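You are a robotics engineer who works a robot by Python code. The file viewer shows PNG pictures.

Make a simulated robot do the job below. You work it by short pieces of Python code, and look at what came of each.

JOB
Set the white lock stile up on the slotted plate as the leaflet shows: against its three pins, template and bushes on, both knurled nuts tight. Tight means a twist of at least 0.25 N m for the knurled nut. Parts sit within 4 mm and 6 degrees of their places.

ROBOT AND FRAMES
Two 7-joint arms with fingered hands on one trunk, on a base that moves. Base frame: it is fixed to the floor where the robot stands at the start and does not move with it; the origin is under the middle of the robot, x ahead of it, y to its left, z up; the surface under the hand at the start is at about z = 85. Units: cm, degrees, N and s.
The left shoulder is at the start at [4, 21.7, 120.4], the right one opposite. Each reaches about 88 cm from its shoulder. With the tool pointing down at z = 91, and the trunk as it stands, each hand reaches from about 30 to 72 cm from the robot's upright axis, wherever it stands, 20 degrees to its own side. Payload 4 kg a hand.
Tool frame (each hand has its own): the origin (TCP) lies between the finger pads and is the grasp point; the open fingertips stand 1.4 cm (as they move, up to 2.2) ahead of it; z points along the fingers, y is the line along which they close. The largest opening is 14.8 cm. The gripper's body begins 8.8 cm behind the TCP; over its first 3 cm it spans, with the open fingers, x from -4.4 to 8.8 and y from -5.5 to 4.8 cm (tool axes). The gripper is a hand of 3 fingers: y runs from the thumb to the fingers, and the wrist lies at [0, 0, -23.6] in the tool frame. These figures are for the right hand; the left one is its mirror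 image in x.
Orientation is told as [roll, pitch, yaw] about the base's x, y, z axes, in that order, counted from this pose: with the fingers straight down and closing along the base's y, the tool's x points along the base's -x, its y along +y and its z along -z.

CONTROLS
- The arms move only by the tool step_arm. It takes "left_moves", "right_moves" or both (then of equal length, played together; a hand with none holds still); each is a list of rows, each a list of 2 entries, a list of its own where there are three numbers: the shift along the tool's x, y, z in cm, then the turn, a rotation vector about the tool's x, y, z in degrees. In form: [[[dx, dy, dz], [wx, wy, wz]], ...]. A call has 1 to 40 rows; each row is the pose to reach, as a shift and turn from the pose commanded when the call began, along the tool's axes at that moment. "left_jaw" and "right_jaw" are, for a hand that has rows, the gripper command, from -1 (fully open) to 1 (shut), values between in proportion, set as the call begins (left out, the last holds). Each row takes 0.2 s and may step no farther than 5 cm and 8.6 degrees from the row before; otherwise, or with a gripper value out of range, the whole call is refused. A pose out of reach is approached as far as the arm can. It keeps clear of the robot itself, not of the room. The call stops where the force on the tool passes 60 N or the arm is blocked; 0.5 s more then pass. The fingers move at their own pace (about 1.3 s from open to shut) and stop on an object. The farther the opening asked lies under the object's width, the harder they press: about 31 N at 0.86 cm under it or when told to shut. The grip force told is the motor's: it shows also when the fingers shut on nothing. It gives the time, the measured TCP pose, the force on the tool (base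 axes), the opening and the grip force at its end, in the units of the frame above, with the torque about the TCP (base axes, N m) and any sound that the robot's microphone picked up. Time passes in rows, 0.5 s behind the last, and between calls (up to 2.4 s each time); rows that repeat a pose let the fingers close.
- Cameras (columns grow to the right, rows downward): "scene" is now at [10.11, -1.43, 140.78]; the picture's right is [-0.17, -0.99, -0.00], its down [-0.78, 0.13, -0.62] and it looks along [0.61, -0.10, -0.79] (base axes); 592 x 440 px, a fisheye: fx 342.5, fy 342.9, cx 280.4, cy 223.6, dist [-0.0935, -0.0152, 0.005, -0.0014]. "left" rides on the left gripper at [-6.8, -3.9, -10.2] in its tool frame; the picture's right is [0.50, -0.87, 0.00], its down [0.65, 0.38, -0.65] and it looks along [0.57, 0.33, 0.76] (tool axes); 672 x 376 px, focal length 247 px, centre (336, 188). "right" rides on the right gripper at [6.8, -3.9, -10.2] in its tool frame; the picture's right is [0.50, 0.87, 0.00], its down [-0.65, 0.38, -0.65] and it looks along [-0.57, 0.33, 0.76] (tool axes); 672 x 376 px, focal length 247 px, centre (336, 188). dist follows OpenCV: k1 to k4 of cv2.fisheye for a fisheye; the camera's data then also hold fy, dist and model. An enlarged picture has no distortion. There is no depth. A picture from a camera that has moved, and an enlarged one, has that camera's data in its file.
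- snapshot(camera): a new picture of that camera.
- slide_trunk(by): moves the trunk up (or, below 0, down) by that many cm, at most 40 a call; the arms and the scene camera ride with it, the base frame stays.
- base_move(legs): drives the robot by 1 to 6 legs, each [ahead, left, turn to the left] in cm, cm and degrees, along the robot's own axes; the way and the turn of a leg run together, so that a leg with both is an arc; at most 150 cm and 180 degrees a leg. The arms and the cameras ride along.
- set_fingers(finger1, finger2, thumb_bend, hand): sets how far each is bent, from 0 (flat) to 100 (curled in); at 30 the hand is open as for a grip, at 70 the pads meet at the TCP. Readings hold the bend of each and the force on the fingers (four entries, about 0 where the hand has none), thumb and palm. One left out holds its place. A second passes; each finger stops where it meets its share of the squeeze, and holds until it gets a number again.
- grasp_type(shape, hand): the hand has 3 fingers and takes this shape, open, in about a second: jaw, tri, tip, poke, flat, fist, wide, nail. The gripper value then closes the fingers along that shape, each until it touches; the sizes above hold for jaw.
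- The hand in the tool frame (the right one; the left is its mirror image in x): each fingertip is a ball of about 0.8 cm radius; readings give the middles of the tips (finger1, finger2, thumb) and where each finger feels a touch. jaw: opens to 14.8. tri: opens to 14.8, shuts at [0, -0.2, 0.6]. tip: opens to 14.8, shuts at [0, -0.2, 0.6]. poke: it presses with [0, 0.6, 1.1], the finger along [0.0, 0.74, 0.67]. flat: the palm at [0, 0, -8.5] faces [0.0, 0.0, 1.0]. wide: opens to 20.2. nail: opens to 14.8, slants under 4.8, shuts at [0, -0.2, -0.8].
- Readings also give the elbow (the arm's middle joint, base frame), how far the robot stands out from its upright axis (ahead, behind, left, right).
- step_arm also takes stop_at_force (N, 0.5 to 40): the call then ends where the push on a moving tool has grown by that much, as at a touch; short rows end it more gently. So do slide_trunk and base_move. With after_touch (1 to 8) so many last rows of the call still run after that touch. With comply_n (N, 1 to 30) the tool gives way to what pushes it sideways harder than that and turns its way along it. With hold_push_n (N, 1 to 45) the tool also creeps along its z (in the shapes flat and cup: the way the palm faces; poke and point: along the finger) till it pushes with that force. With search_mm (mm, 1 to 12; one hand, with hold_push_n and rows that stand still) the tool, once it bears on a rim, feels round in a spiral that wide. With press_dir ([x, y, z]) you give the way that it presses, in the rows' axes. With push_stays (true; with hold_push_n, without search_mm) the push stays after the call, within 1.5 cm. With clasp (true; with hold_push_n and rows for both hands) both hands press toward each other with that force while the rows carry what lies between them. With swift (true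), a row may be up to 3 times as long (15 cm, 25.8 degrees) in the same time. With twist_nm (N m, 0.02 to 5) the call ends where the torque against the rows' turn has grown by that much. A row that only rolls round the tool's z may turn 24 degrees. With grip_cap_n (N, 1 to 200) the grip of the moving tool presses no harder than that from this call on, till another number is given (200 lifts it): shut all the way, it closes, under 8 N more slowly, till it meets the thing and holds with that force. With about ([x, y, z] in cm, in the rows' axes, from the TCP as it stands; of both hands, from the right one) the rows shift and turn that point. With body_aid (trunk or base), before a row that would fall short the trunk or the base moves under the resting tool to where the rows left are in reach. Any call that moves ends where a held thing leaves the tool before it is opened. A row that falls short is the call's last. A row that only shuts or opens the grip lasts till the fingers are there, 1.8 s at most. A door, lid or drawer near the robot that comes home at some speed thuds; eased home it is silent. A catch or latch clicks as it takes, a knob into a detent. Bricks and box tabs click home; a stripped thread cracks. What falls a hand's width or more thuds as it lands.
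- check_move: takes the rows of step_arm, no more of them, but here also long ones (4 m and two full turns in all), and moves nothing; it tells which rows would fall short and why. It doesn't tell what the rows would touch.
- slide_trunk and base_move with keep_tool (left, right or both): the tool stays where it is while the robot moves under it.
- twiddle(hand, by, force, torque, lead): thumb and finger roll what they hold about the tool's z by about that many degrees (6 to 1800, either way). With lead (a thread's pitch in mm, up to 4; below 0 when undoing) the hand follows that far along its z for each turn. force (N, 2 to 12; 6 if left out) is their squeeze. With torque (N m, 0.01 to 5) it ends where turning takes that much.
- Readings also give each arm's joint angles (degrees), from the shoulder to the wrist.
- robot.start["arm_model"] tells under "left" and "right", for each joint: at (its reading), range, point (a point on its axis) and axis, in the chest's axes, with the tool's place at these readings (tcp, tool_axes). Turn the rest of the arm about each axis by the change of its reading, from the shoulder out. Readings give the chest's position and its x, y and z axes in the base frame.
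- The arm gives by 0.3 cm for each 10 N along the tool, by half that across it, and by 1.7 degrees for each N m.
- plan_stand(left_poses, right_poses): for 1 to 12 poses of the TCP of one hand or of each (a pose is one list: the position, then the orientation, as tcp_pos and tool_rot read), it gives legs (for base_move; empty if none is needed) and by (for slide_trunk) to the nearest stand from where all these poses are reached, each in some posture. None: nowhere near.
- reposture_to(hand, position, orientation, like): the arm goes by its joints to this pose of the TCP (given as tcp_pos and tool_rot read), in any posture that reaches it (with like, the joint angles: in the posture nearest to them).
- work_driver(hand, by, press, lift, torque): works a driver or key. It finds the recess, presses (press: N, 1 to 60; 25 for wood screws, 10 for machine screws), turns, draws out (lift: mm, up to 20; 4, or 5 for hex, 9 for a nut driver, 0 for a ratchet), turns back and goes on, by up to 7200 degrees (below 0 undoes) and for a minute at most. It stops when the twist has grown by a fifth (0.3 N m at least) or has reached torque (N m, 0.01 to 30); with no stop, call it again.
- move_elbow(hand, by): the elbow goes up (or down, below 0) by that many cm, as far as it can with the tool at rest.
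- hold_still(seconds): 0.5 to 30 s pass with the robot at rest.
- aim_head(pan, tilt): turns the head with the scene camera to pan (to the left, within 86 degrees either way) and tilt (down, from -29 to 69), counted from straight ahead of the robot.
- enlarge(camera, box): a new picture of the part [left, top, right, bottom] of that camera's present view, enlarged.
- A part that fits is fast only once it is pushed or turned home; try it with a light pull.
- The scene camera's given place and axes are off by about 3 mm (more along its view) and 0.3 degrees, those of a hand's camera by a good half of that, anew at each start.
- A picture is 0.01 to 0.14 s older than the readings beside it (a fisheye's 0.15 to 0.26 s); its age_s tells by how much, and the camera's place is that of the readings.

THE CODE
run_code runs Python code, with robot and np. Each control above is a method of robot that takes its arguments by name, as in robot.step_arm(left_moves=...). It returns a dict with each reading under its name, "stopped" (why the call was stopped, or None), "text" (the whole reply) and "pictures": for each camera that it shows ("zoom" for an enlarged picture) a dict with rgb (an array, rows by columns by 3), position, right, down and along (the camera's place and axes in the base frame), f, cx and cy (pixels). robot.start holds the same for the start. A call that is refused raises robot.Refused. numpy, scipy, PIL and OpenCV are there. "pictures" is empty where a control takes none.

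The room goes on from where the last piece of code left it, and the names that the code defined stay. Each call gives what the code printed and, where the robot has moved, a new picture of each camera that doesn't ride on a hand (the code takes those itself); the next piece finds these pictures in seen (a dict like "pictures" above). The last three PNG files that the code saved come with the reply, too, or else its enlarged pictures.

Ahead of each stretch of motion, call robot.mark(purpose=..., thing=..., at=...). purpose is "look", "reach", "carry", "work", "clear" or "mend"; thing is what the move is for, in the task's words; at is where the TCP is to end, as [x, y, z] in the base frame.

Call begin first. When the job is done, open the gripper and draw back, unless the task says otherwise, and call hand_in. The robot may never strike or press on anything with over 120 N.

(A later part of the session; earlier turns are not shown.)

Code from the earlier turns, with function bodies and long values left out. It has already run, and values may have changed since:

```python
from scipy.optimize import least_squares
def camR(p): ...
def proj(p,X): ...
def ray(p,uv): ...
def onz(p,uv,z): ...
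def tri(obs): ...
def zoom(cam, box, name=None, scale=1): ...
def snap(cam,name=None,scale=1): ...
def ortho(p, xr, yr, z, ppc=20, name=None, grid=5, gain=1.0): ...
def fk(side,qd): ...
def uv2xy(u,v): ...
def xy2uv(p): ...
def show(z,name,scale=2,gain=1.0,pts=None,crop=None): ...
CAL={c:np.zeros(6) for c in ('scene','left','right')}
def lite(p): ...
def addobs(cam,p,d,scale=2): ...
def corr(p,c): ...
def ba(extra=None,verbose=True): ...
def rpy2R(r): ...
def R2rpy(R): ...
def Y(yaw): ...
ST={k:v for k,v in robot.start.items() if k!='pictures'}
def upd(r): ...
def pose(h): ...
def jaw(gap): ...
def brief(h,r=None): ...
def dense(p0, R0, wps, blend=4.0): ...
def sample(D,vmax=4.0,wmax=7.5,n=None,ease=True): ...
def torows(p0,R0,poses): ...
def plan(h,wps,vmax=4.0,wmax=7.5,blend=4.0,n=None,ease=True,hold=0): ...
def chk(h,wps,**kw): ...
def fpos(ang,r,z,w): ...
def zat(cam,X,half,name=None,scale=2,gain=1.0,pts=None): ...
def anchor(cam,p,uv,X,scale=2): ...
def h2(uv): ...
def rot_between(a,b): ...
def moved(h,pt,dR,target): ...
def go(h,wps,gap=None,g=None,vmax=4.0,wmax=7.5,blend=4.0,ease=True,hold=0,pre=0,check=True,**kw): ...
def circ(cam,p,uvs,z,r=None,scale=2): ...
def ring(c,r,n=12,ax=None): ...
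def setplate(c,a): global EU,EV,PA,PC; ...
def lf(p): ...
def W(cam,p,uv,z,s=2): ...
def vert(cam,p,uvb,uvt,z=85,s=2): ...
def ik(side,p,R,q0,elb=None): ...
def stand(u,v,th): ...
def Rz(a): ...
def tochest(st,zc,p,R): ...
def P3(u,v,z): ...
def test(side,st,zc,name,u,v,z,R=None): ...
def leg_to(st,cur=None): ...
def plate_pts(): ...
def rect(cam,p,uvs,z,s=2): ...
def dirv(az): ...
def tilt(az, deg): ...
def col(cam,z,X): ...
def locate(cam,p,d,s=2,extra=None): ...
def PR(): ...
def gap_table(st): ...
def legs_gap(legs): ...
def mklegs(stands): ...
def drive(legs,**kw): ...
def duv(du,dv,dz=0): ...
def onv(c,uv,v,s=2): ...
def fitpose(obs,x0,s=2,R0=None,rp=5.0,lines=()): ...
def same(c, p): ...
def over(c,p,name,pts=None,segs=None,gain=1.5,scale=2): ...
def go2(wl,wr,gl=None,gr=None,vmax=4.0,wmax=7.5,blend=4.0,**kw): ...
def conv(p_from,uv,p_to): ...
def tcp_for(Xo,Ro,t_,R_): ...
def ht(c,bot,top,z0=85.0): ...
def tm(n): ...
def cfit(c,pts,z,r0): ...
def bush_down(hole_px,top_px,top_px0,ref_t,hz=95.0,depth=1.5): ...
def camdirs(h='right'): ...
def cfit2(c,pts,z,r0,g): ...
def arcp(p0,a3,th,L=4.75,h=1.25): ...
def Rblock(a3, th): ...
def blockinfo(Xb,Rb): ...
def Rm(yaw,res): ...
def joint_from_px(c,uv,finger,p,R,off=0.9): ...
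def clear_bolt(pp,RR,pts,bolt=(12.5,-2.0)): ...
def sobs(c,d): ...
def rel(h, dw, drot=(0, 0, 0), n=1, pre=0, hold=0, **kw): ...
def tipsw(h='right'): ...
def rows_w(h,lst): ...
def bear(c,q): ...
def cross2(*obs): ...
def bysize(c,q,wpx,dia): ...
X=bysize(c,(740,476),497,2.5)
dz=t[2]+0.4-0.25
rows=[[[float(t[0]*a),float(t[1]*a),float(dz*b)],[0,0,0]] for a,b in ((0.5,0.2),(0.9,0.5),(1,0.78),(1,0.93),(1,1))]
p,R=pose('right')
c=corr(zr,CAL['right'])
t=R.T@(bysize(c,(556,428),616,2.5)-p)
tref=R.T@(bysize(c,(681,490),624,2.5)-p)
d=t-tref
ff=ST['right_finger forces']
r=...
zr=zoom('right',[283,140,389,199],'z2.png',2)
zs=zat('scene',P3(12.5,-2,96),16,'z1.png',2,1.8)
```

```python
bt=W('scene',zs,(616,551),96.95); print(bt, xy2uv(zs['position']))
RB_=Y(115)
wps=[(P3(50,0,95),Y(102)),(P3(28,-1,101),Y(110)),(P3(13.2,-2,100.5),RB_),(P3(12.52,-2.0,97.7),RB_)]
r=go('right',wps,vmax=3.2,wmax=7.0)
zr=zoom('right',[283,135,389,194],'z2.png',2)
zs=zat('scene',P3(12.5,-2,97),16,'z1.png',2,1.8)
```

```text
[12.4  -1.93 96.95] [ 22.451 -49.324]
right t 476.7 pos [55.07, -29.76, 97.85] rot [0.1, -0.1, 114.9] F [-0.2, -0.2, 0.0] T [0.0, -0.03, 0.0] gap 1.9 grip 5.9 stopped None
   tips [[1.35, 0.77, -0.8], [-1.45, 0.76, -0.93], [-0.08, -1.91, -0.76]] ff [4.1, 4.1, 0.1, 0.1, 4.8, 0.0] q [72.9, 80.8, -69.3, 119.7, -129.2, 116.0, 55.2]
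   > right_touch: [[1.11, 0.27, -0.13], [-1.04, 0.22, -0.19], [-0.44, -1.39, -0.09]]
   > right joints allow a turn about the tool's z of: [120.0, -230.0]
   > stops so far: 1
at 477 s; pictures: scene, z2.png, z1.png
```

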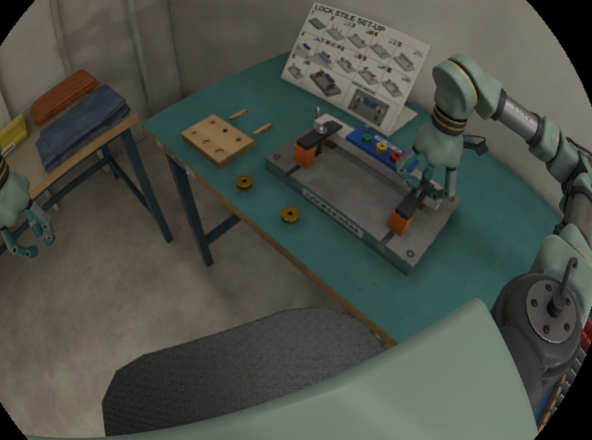

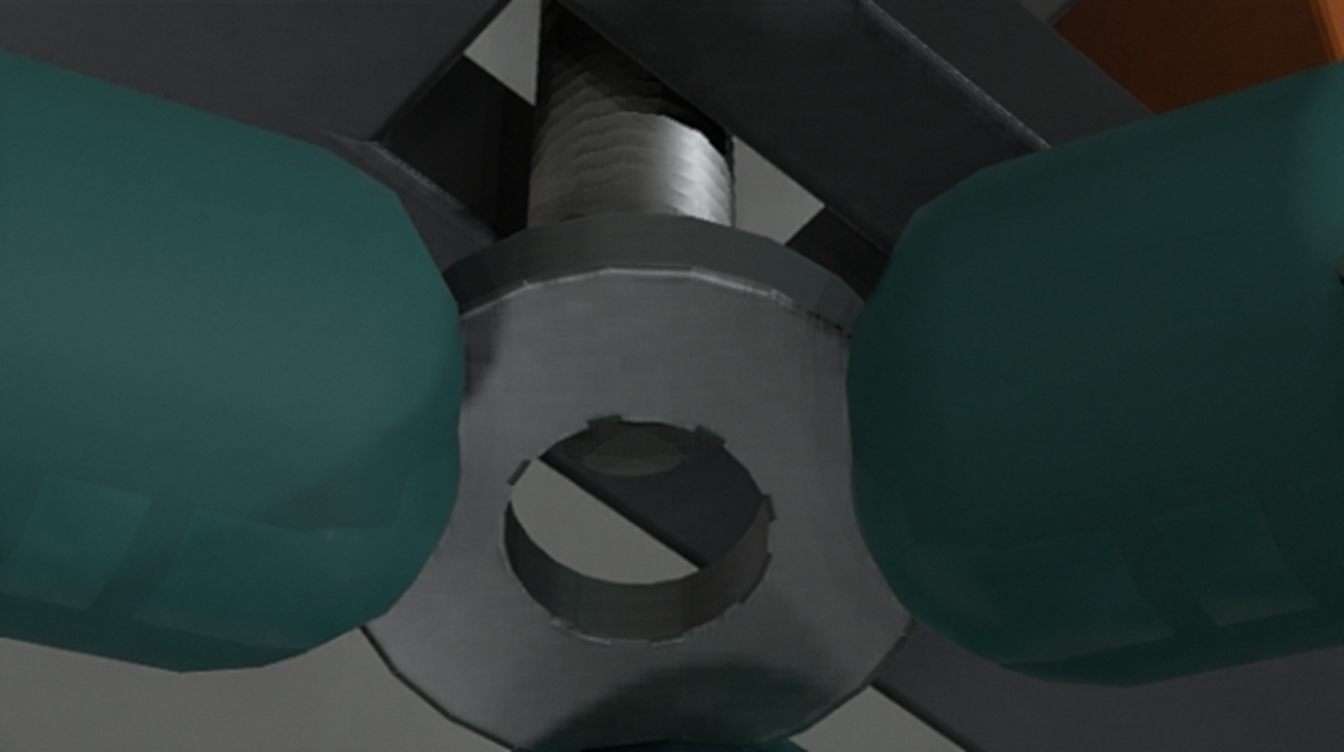

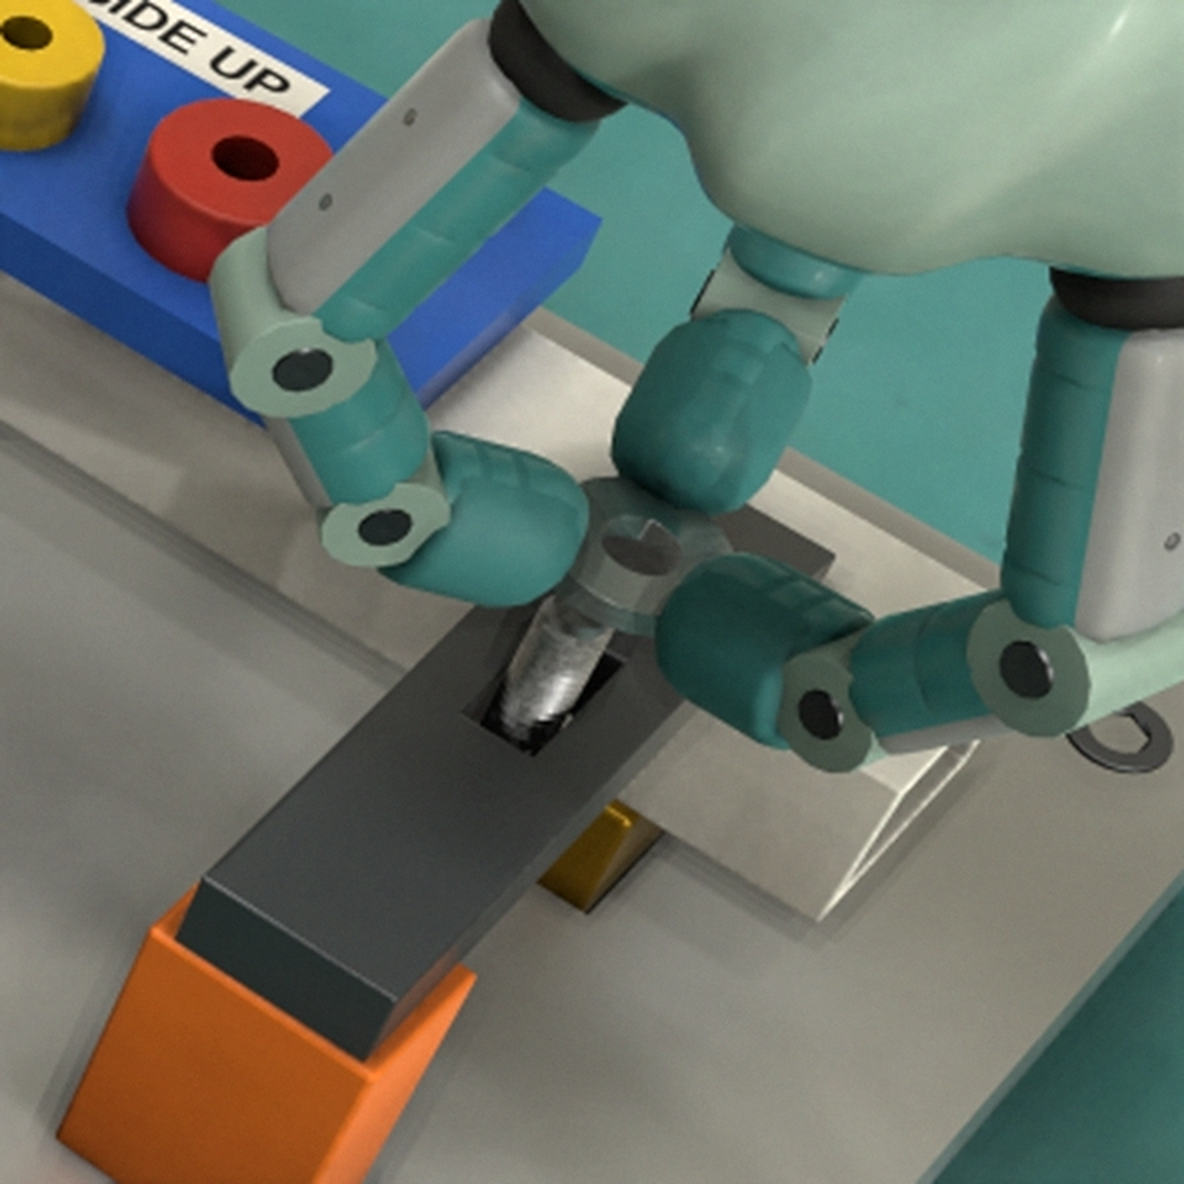

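```python
chz=corr(zr,CAL['right']); csz=corr(zs,CAL['scene'])
B=cross2((chz,(631,200)),(csz,(581,607))); Wc=cross2((chz,(638,528)),(csz,(643,542))); Wb=cross2((chz,(636,474)),(csz,(634,563)))
print(xy2uv(B),xy2uv(Wc),xy2uv(Wb),xy2uv(ST['right_tcp_pos']))
Xw,e=tri([(chz,h2((638,528))),(csz,h2((643,542)))]); print(Xw,e)
def fitcirc(obs,X0,r):
    def f(x):
        n=np.array([x[3],x[4],1.0]); n/=np.linalg.norm(n); res=[]
        for c,q,rr,dz in obs:
            o,d=ray(c,h2(q)); C=x[:3]+n*dz; s=((C-o)@n)/(d@n); res.append(np.linalg.norm(o+s*d-C)-rr)
        return np.array(res)
    s=least_squares(f,[*X0,0,0]); n=np.array([s.x[3],s.x[4],1.0]); n/=np.linalg.norm(n); print(xy2uv(s.x),s.x[2].round(2),'normal(u,v) deg',np.degrees((PR().T@n)[:2]).round(1),s.fun.round(3)); return s.x[:3],n
obs=[(chz,q,1.25,0) for q in [(462,316),(527,284),(608,268),(692,266),(775,291),(848,333),(363,628),(452,718),(866,684),(908,630)]]+[(chz,q,0.535,0) for q in [(505,520),(772,530),(640,420),(636,641),(552,621),(742,601)]]
Xc,nw=fitcirc(obs,Xw,1.25)
```

```text
[12.452 -2.062] [12.729 -1.905] [12.749 -1.873] [12.66  -1.968]
[ 55.259 -29.829  98.322] [0.074, 0.074]
[12.628 -1.997] 97.98 normal(u,v) deg [4.9 1.9] [-0.007 -0.    -0.006  0.011 -0.001 -0.    -0.007 -0.02  -0.005 -0.009  0.019  0.013  0.013  0.006  0.031  0.015]
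at 477 s; pictures: none, as the robot has not moved
```

```python
r=rel('right',(-0.28,-0.17,-0.5),(1.2,-3.2,0),n=3)
zr=zoom('right',[283,135,389,194],'z2.png',2)
zs=zat('scene',P3(12.5,-2,97),16,'z1.png',2,2.0)
```

```text
right t 477.7 pos [54.66, -29.51, 97.55] rot [-0.9, 3.2, 114.8] F [-0.6, -0.8, 0.4] T [0.0, 0.02, 0.01] gap 1.93 grip 6.4 stopped None
   tips [[1.35, 0.77, -0.8], [-1.41, 0.77, -0.88], [-0.08, -1.91, -0.76]] ff [4.7, 4.1, 0.1, 0.0, 4.6, 0.0] q [74.1, 78.1, -71.0, 119.2, -133.2, 120.8, 54.5]
   > right_touch: [[1.06, 0.27, -0.09], [-1.11, 0.22, -0.19], [-0.41, -1.45, -0.05]]
   > right joints allow a turn about the tool's z of: [120.0, -230.0]
   > stops so far: 1
   uv [12.322 -2.309]
at 478 s; pictures: scene, z2.png, z1.png
```

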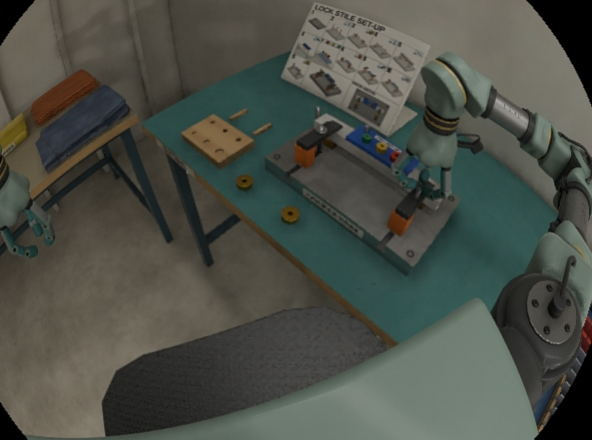

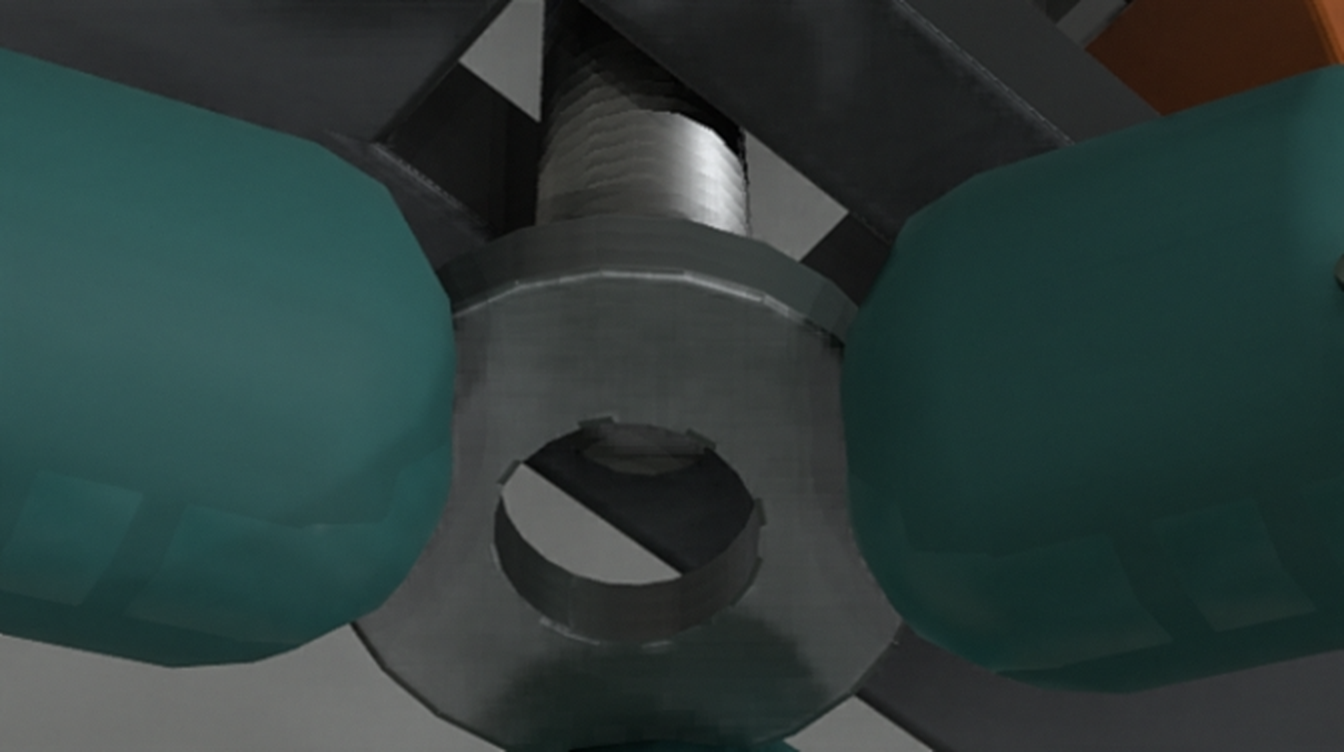

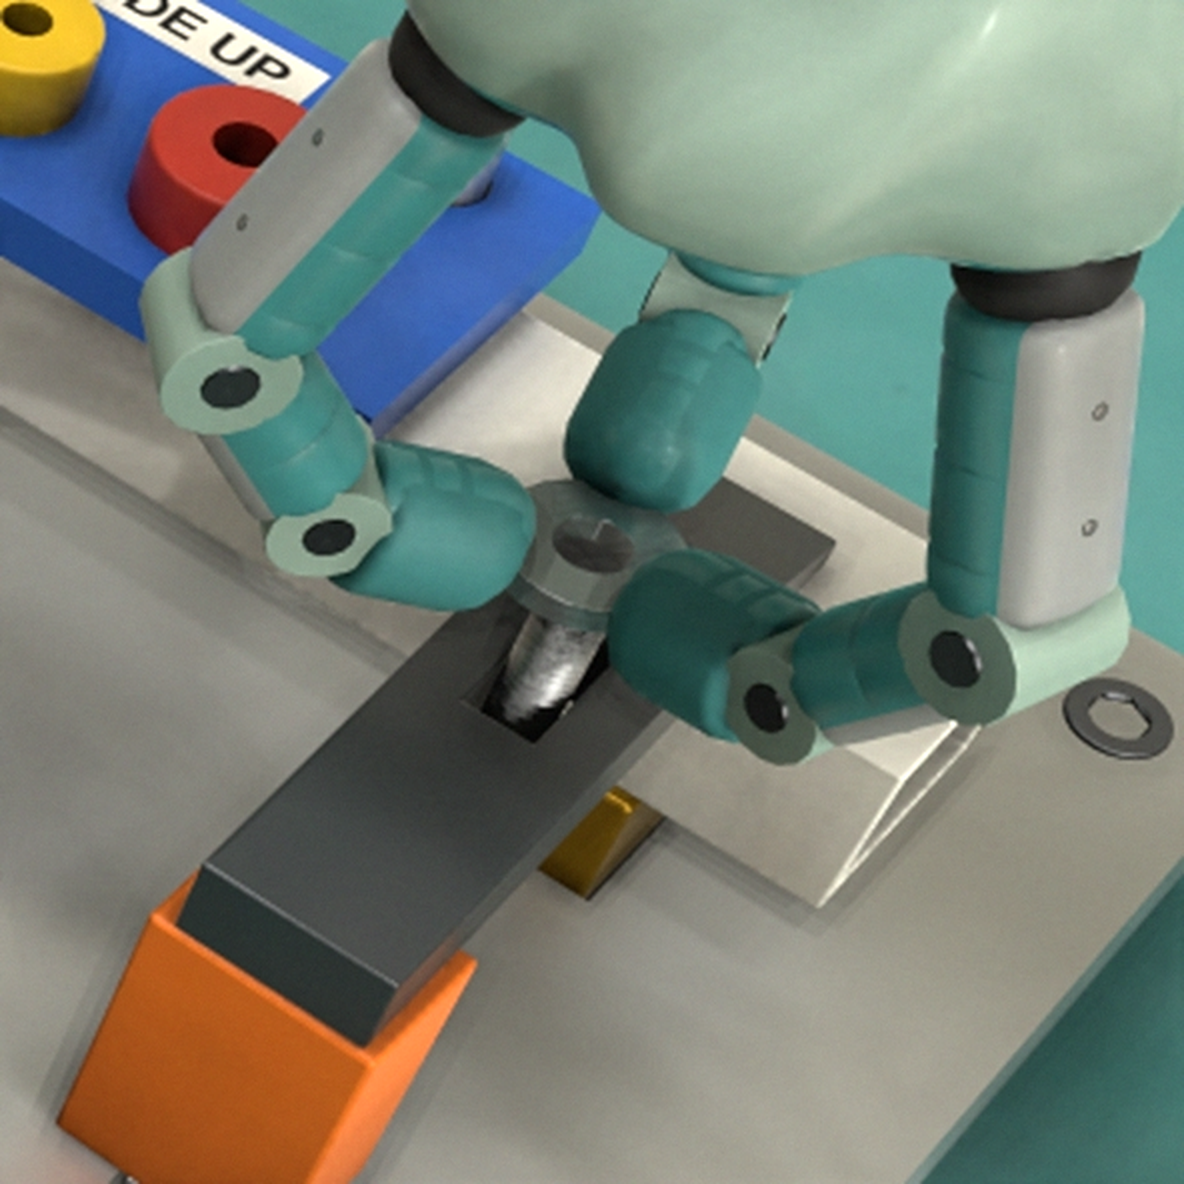

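```python
chz=corr(zr,CAL['right']); csz=corr(zs,CAL['scene'])
B=cross2((chz,(644,400)),(csz,(582,593))); Wc=cross2((chz,(628,533)),(csz,(594,541)))
d=xy2uv(B)-xy2uv(Wc); print(xy2uv(B),xy2uv(Wc),d)
d=np.clip(d,-0.25,0.25)*0.85
lst=[((d[0],d[1],-0.15),(0,0,0))]+[((d[0],d[1],-z_),(0,0,0)) for z_ in (0.35,0.55,0.75,0.95,1.2,1.5,1.8,2.0)]
r=upd(robot.step_arm(right_moves=rows_w('right',lst),stop_at_force=1.5)); brief('right',r)
zr=zoom('right',[283,140,389,199],'z2.png',2)
zs=zat('scene',P3(12.5,-2,96),16,'z1.png',2,1.8)
```

```text
[12.417 -2.033] [12.249 -2.089] [0.168 0.055]
right t 480.3 pos [55.0, -29.64, 95.45] rot [-0.9, 3.0, 114.8] F [0.8, -0.8, 2.4] T [0.04, 0.01, -0.03] gap 2.03 grip 6.1 stopped stopped in row 9 (right hand): the force on the tool changed by as much as was asked; the commanded pose now lies on the row's line, as far along as the tool got
   tips [[1.51, 0.68, -0.9], [-1.43, 0.63, -0.86], [-0.08, -1.91, -0.76]] ff [4.6, 4.2, 0.1, 0.0, 6.1, 0.1] q [71.1, 78.1, -71.3, 118.9, -133.1, 116.7, 56.4]
   > right_touch: [[1.05, 0.2, -0.23], [-1.07, 0.22, -0.23], [-0.03, -1.37, -0.21]]
   > right joints allow a turn about the tool's z of: [120.0, -230.0]
   > stops so far: 1
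   > stopped in row 9 (right hand): the force on the tool changed by as much as was asked; the commanded pose now lies on the row's line, as far along as the tool got
at 480 s; pictures: scene, z2.png, z1.png
```

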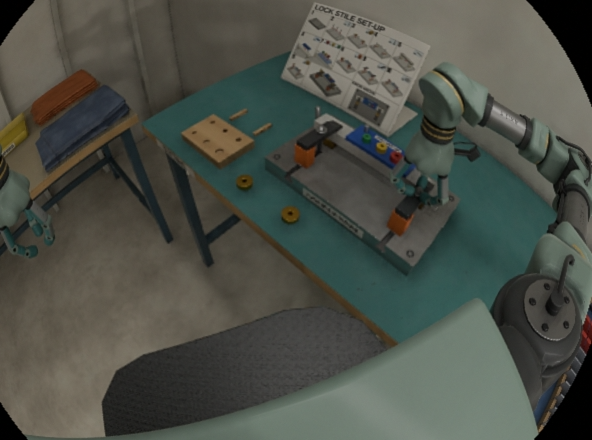

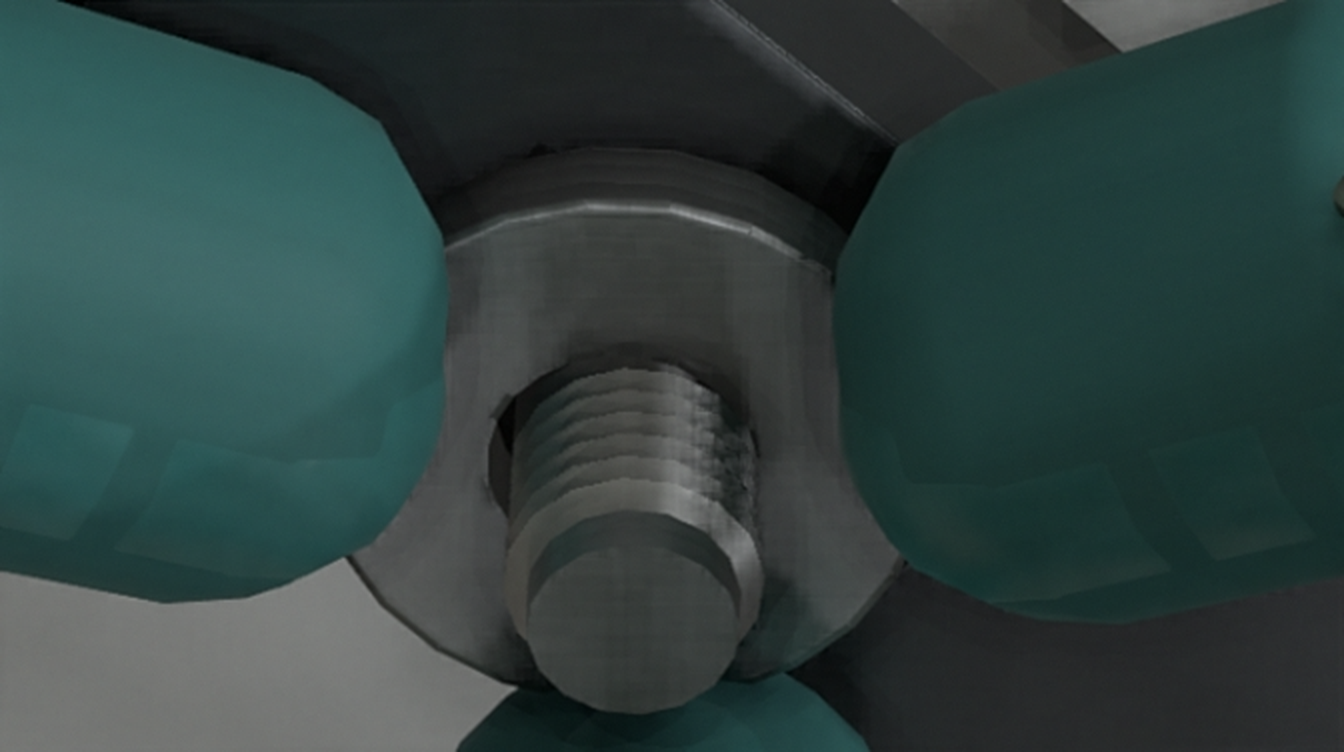

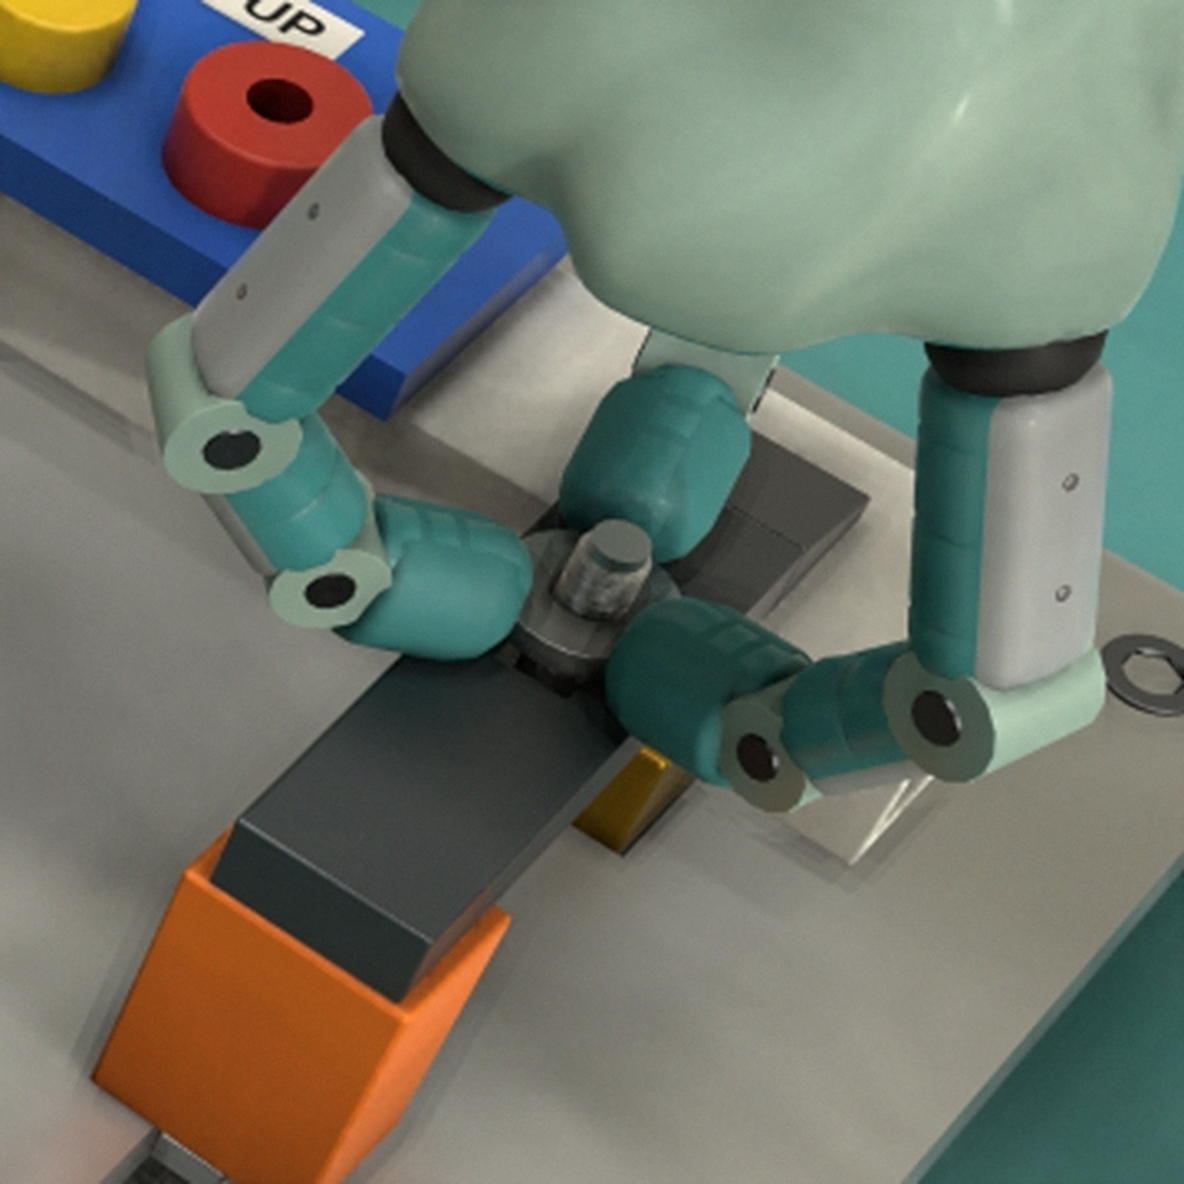

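```python
robot.mark(purpose='clear',thing='second washer',at=[round(float(x),1) for x in P3(12,-3,101.5)])
lst=[((0,0,0.08),(0,0,0)),((0,0,0.25),(0,0,0)),((0,0,0.8),(0,0,0)),((0,0,2.2),(0,0.5,0)),((-0.1,-0.2,4.2),(-0.5,1.8,0)),((-0.6,-0.8,6.0),(-1.2,3.0,0))]
r=upd(robot.step_arm(right_moves=rows_w('right',lst),right_jaw=jaw(3.6))); brief('right',r)
robot.mark(purpose='reach',thing='knurled nut',at=[round(float(x),1) for x in P3(-6,-18,86.6)])
r=upd(robot.grasp_type(shape='tip',hand='right')); brief('right',r)
zs=zat('scene',P3(12.5,-2,96),16,'z1.png',2,1.8)
zn1=zat('scene',P3(-6,-18,86),16,'z2.png',2,1.8)
zn2=zat('scene',P3(-19.2,-18.9,86),16,'z3.png',2,1.8)
```

```text
right t 482.9 pos [53.92, -29.2, 101.4] rot [0.2, 0.0, 114.8] F [-0.1, -0.1, -0.8] T [-0.02, 0.03, -0.02] gap 3.46 grip 0.0 stopped None
   tips [[2.25, 1.29, -0.78], [-2.23, 1.35, -0.78], [0.0, -2.57, -0.75]] ff [0.0, 0.0, 0.1, 0.1, 0.0, 0.1] q [78.1, 78.7, -67.4, 119.7, -130.4, 125.0, 52.4]
   > right joints allow a turn about the tool's z of: [140.0, -230.0]
   > stops so far: 1
right t 483.8 pos [53.97, -29.18, 101.47] rot [0.2, 0.0, 114.8] F [0.4, -0.2, 0.1] T [0.02, 0.0, 0.01] gap 14.51 grip 0.1 stopped None
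   tips [[6.96, 4.05, 0.54], [-6.95, 3.95, 0.67], [0.01, -8.13, 0.7]] ff [0.0, 0.0, 0.0, 0.0, 0.0, 0.1] q [78.1, 78.7, -67.5, 119.6, -130.4, 125.0, 52.3]
   > stops so far: 1
at 484 s; pictures: scene, z1.png, z2.png, z3.png
```

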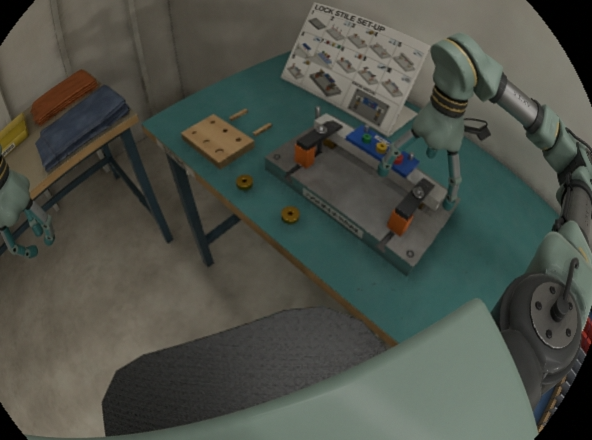

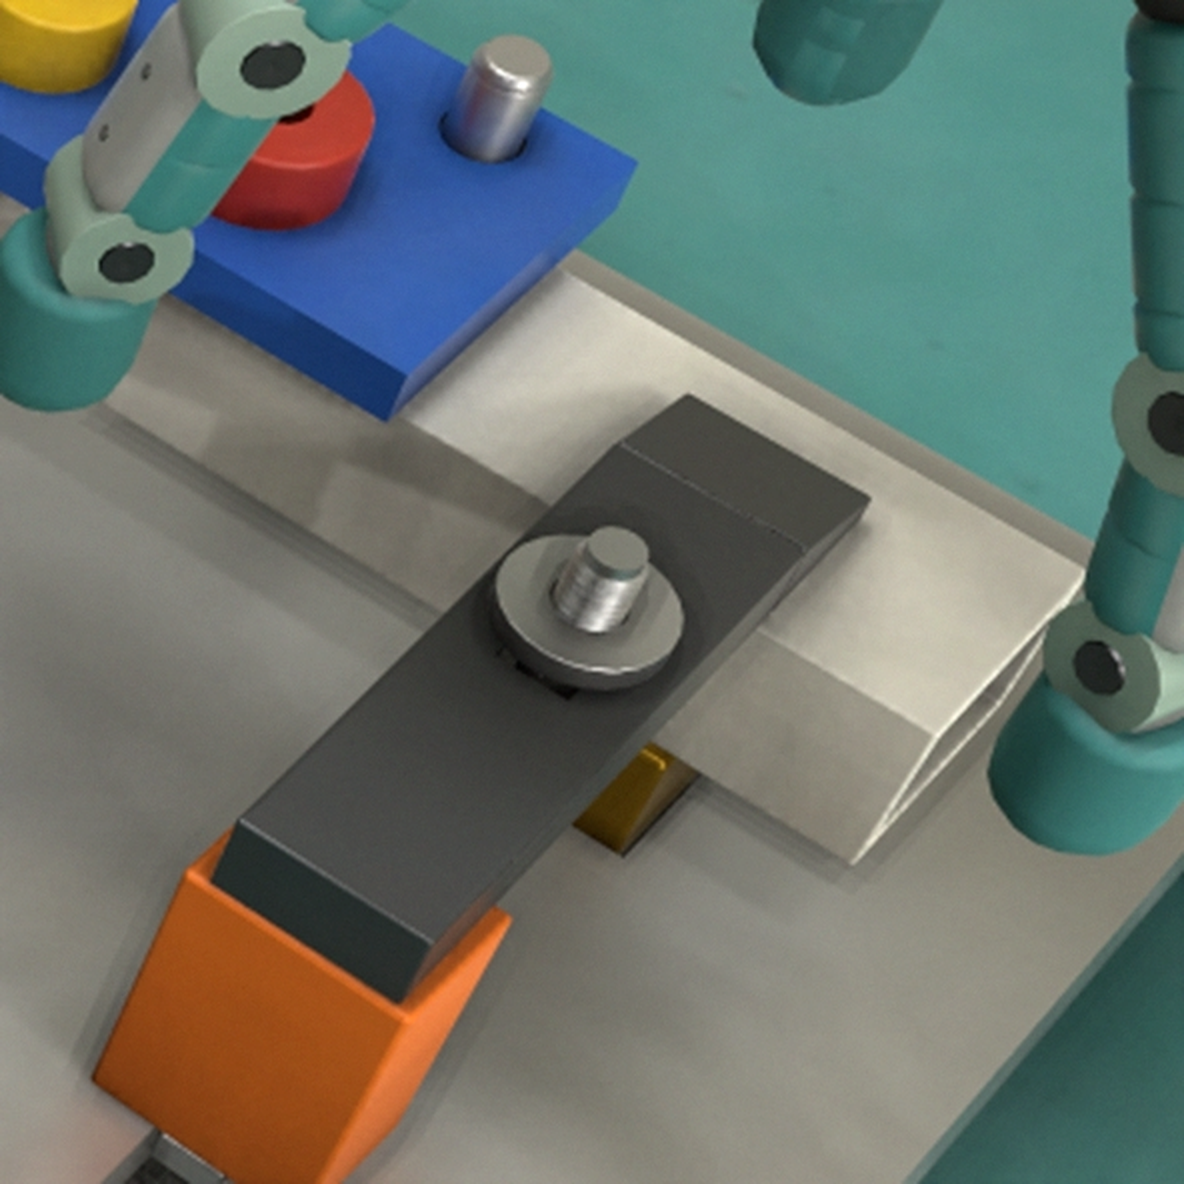

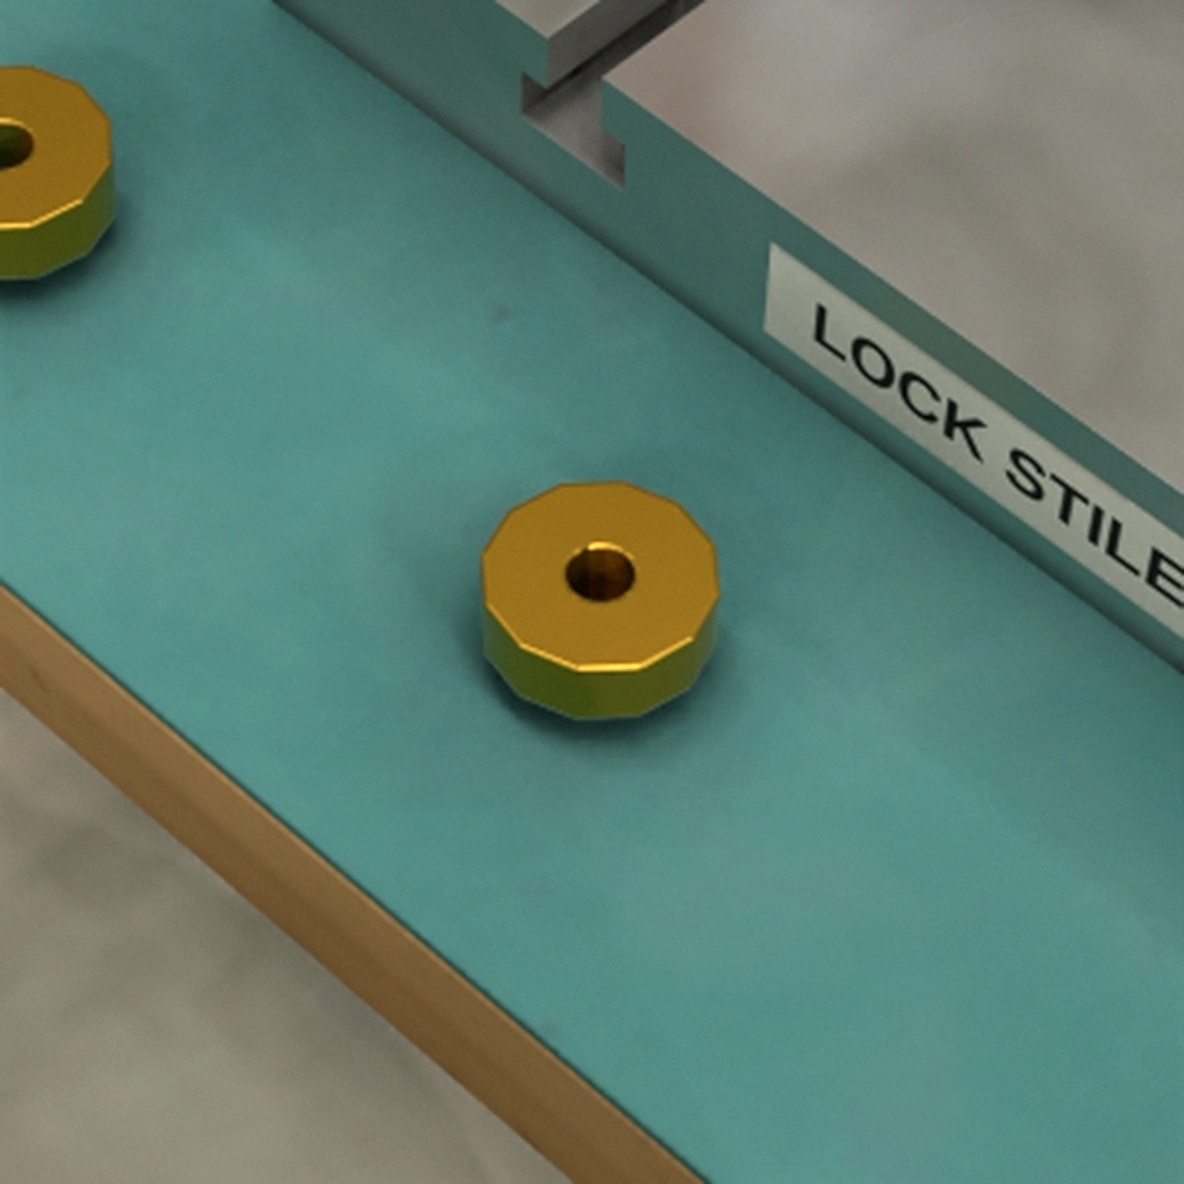

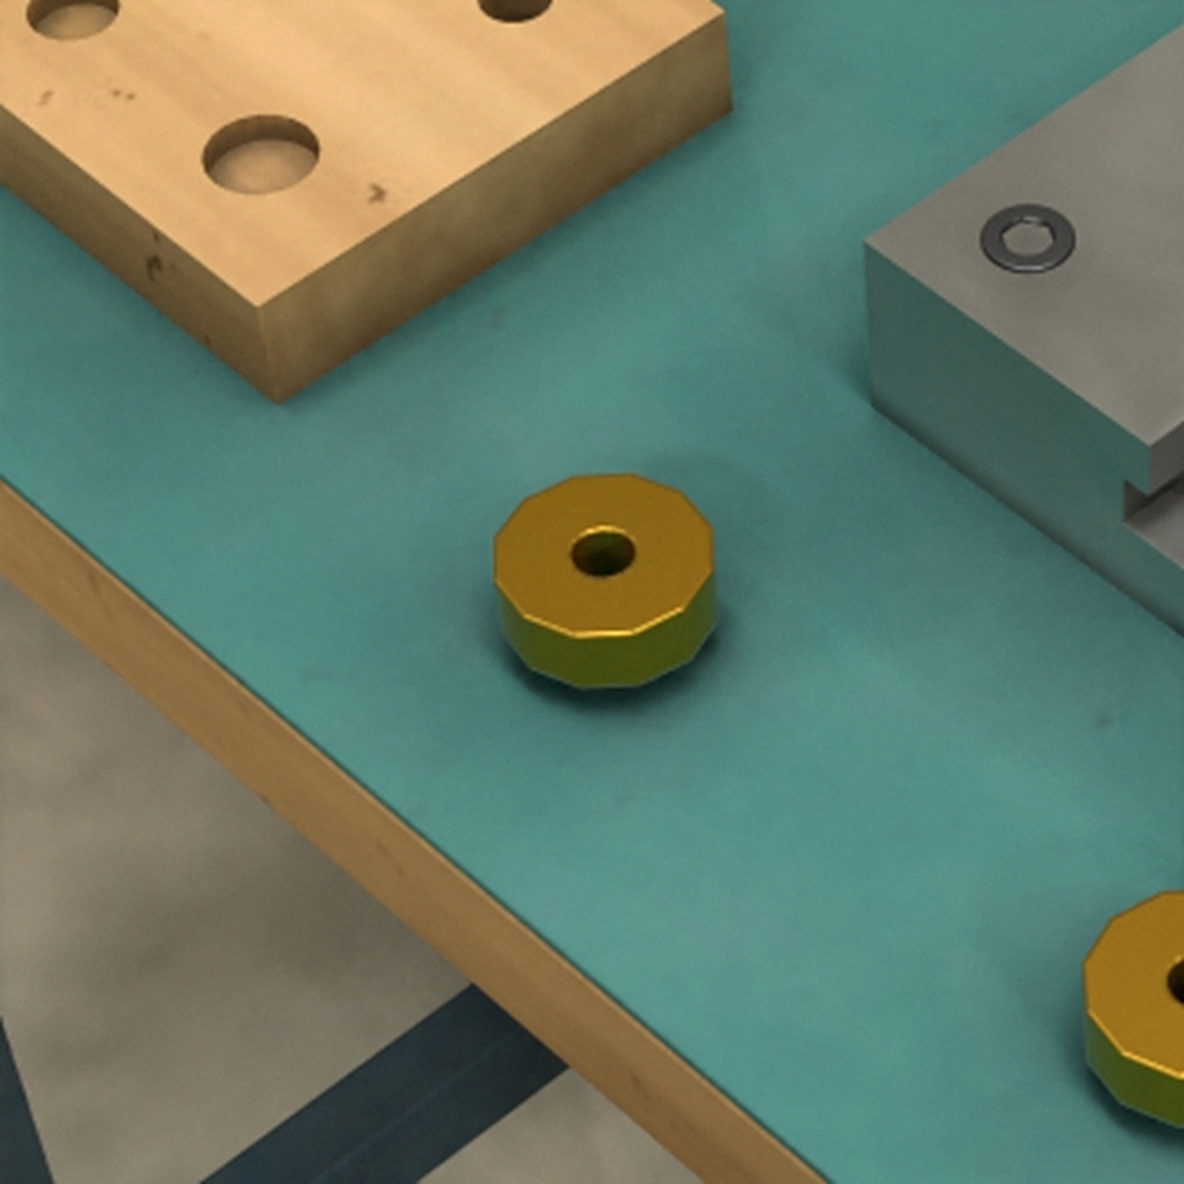

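```python
V1=[(628,483),(682,503),(714,543),(720,595),(695,643),(643,668),(578,668),(518,643),(486,599),(483,556),(508,510),(562,484)]
V2=[(637,475),(686,493),(711,527),(713,573),(687,615),(636,636),(574,635),(520,614),(495,575),(496,534),(524,497),(576,476)]
def nutfit(cam,p,V,z):
    P=np.array([W(cam,p,q,z)[:2] for q in V]); c=P.mean(0); d=P-c; a=np.arctan2(d[:,1],d[:,0]); ph=np.degrees(np.angle(np.exp(12j*a).mean()))/12
    print('centre',c.round(2),'R',np.linalg.norm(d,axis=1).mean().round(2),'flat normal at',round((ph+15)%30,1)); return c,(ph+15)%30
n1,f1=nutfit('scene',zn1,V1,86.75); n2,f2=nutfit('scene',zn2,V2,86.75)
print(W('scene',zn1,(600,573),86.75),W('scene',zn2,(603,552),86.75),'holder corner',W('scene',zn2,(278,402),85))
ph=270+(f1 if f1<15 else f1-30); RN_=Y(ph+13.31); print(ph)
wps=[(P3(5,-10,102.5),Y(165)),(P3(-3.5,-17,98),Y(235)),(P3(n1[0],n1[1],93.5),RN_),(P3(n1[0],n1[1],90.5),RN_)]
r=go('right',wps,gap=5.2,vmax=3.0,wmax=8.2)
cr=snap('right','r.png',2)
zr=zoom('right',[275,112,397,180],'z2.png',2)
```

```text
centre [ -5.99 -18.  ] R 1.9 flat normal at 17.6
centre [-19.42 -18.63] R 1.91 flat normal at 17.3
[ -6.02 -18.01  86.75] [-19.47 -18.63  86.75] holder corner [-27.63 -19.35  85.  ]
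257.61543079083424
right t 488.7 pos [35.14, -15.39, 90.57] rot [0.2, 0.1, -89.0] F [-0.2, 0.4, -0.7] T [0.02, -0.01, -0.02] gap 5.28 grip 0.0 stopped None
   tips [[2.97, 1.65, 0.59], [-2.91, 1.73, 0.63], [-0.09, -3.38, 0.52]] ff [0.0, 0.0, 0.0, 0.1, 0.0, 0.1] q [84.0, 42.7, -93.9, 107.7, -128.3, 101.1, -66.5]
   > right joints allow a turn about the tool's z of: [260.0, -110.0]
   > stops so far: 1
at 489 s; pictures: scene, r.png, z2.png
```

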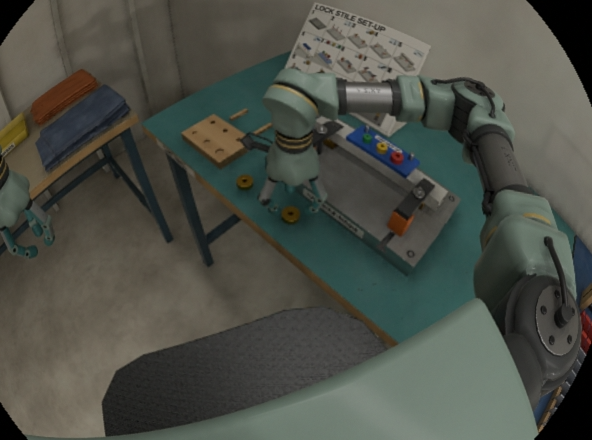

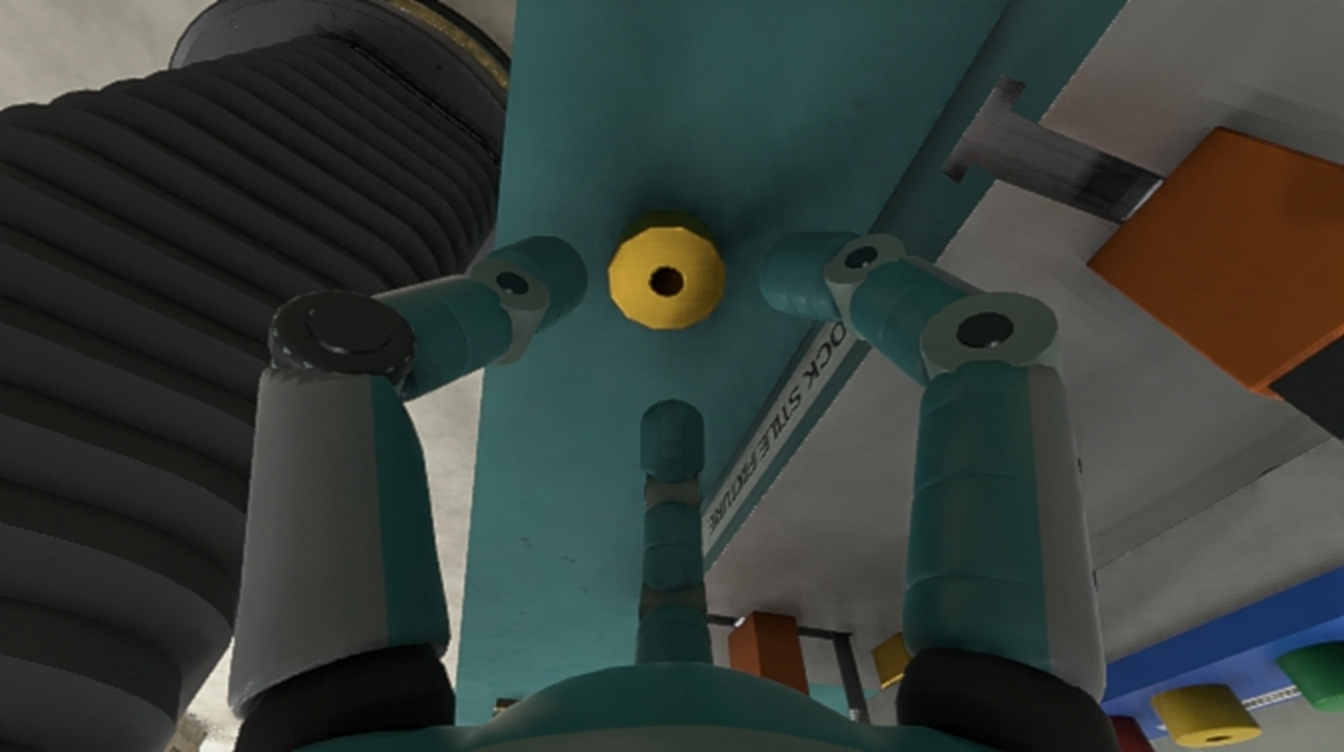

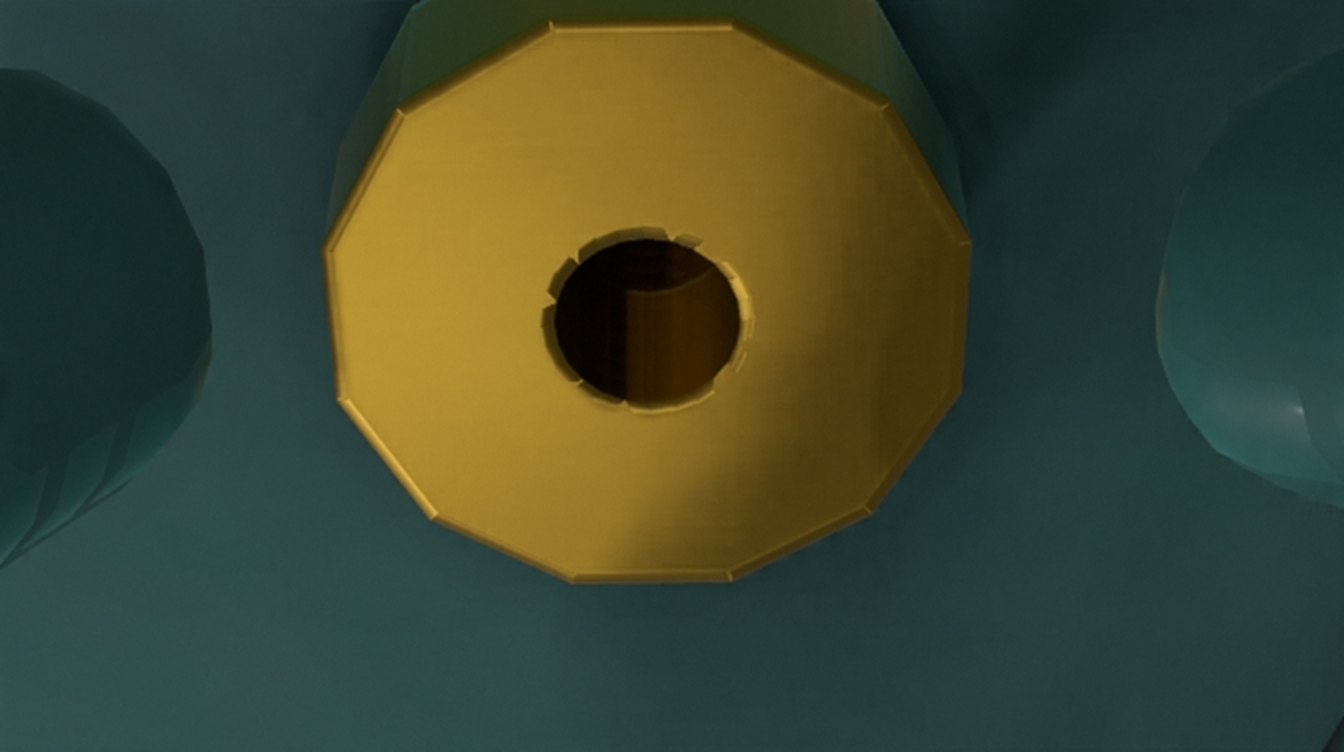

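```python
c=corr(zr,CAL['right']); 
VH=[(551,21),(734,20),(889,103),(972,240),(962,392),(872,514),(731,582),(572,584),(431,519),(338,402),(323,249),(399,108)]
Xt,e=tri([(c,h2((648,322))),(corr(zn1,CAL['scene']),h2((600,573)))]); print(xy2uv(Xt),Xt.round(2),e)
Xn,nn=fitcirc([(c,q,1.92,0) for q in VH],Xt,1.92)
for zz in (86.7,86.9,87.1): nutfit('right',zr,VH,zz)
print('side bottom', W('right',cr,(651,210),85.2),W('right',cr,(651,210),85.5), W('right',zr,(551,21),86.9))
p,R=pose('right'); print((R.T@(Xn-p)).round(2))
```

```text
[ -5.846 -18.212] [ 35.   -15.49  87.09] [0.01, 0.01]
[ -5.664 -18.164] 86.77 normal(u,v) deg [0.2 0.2] [ 0.005 -0.003 -0.005  0.005  0.001 -0.004 -0.001  0.004 -0.003  0.002 -0.004  0.001]
centre [ -5.63 -18.15] R 1.93 flat normal at 18.3
centre [ -5.74 -18.19] R 1.9 flat normal at 18.3
centre [ -5.85 -18.22] R 1.87 flat normal at 18.3
side bottom [ -7.16 -19.2   85.2 ] [ -7.28 -19.22  85.5 ] [ -7.33 -19.22  86.9 ]
[-0.27 -0.07  3.8 ]
at 489 s; pictures: none, as the robot has not moved
```

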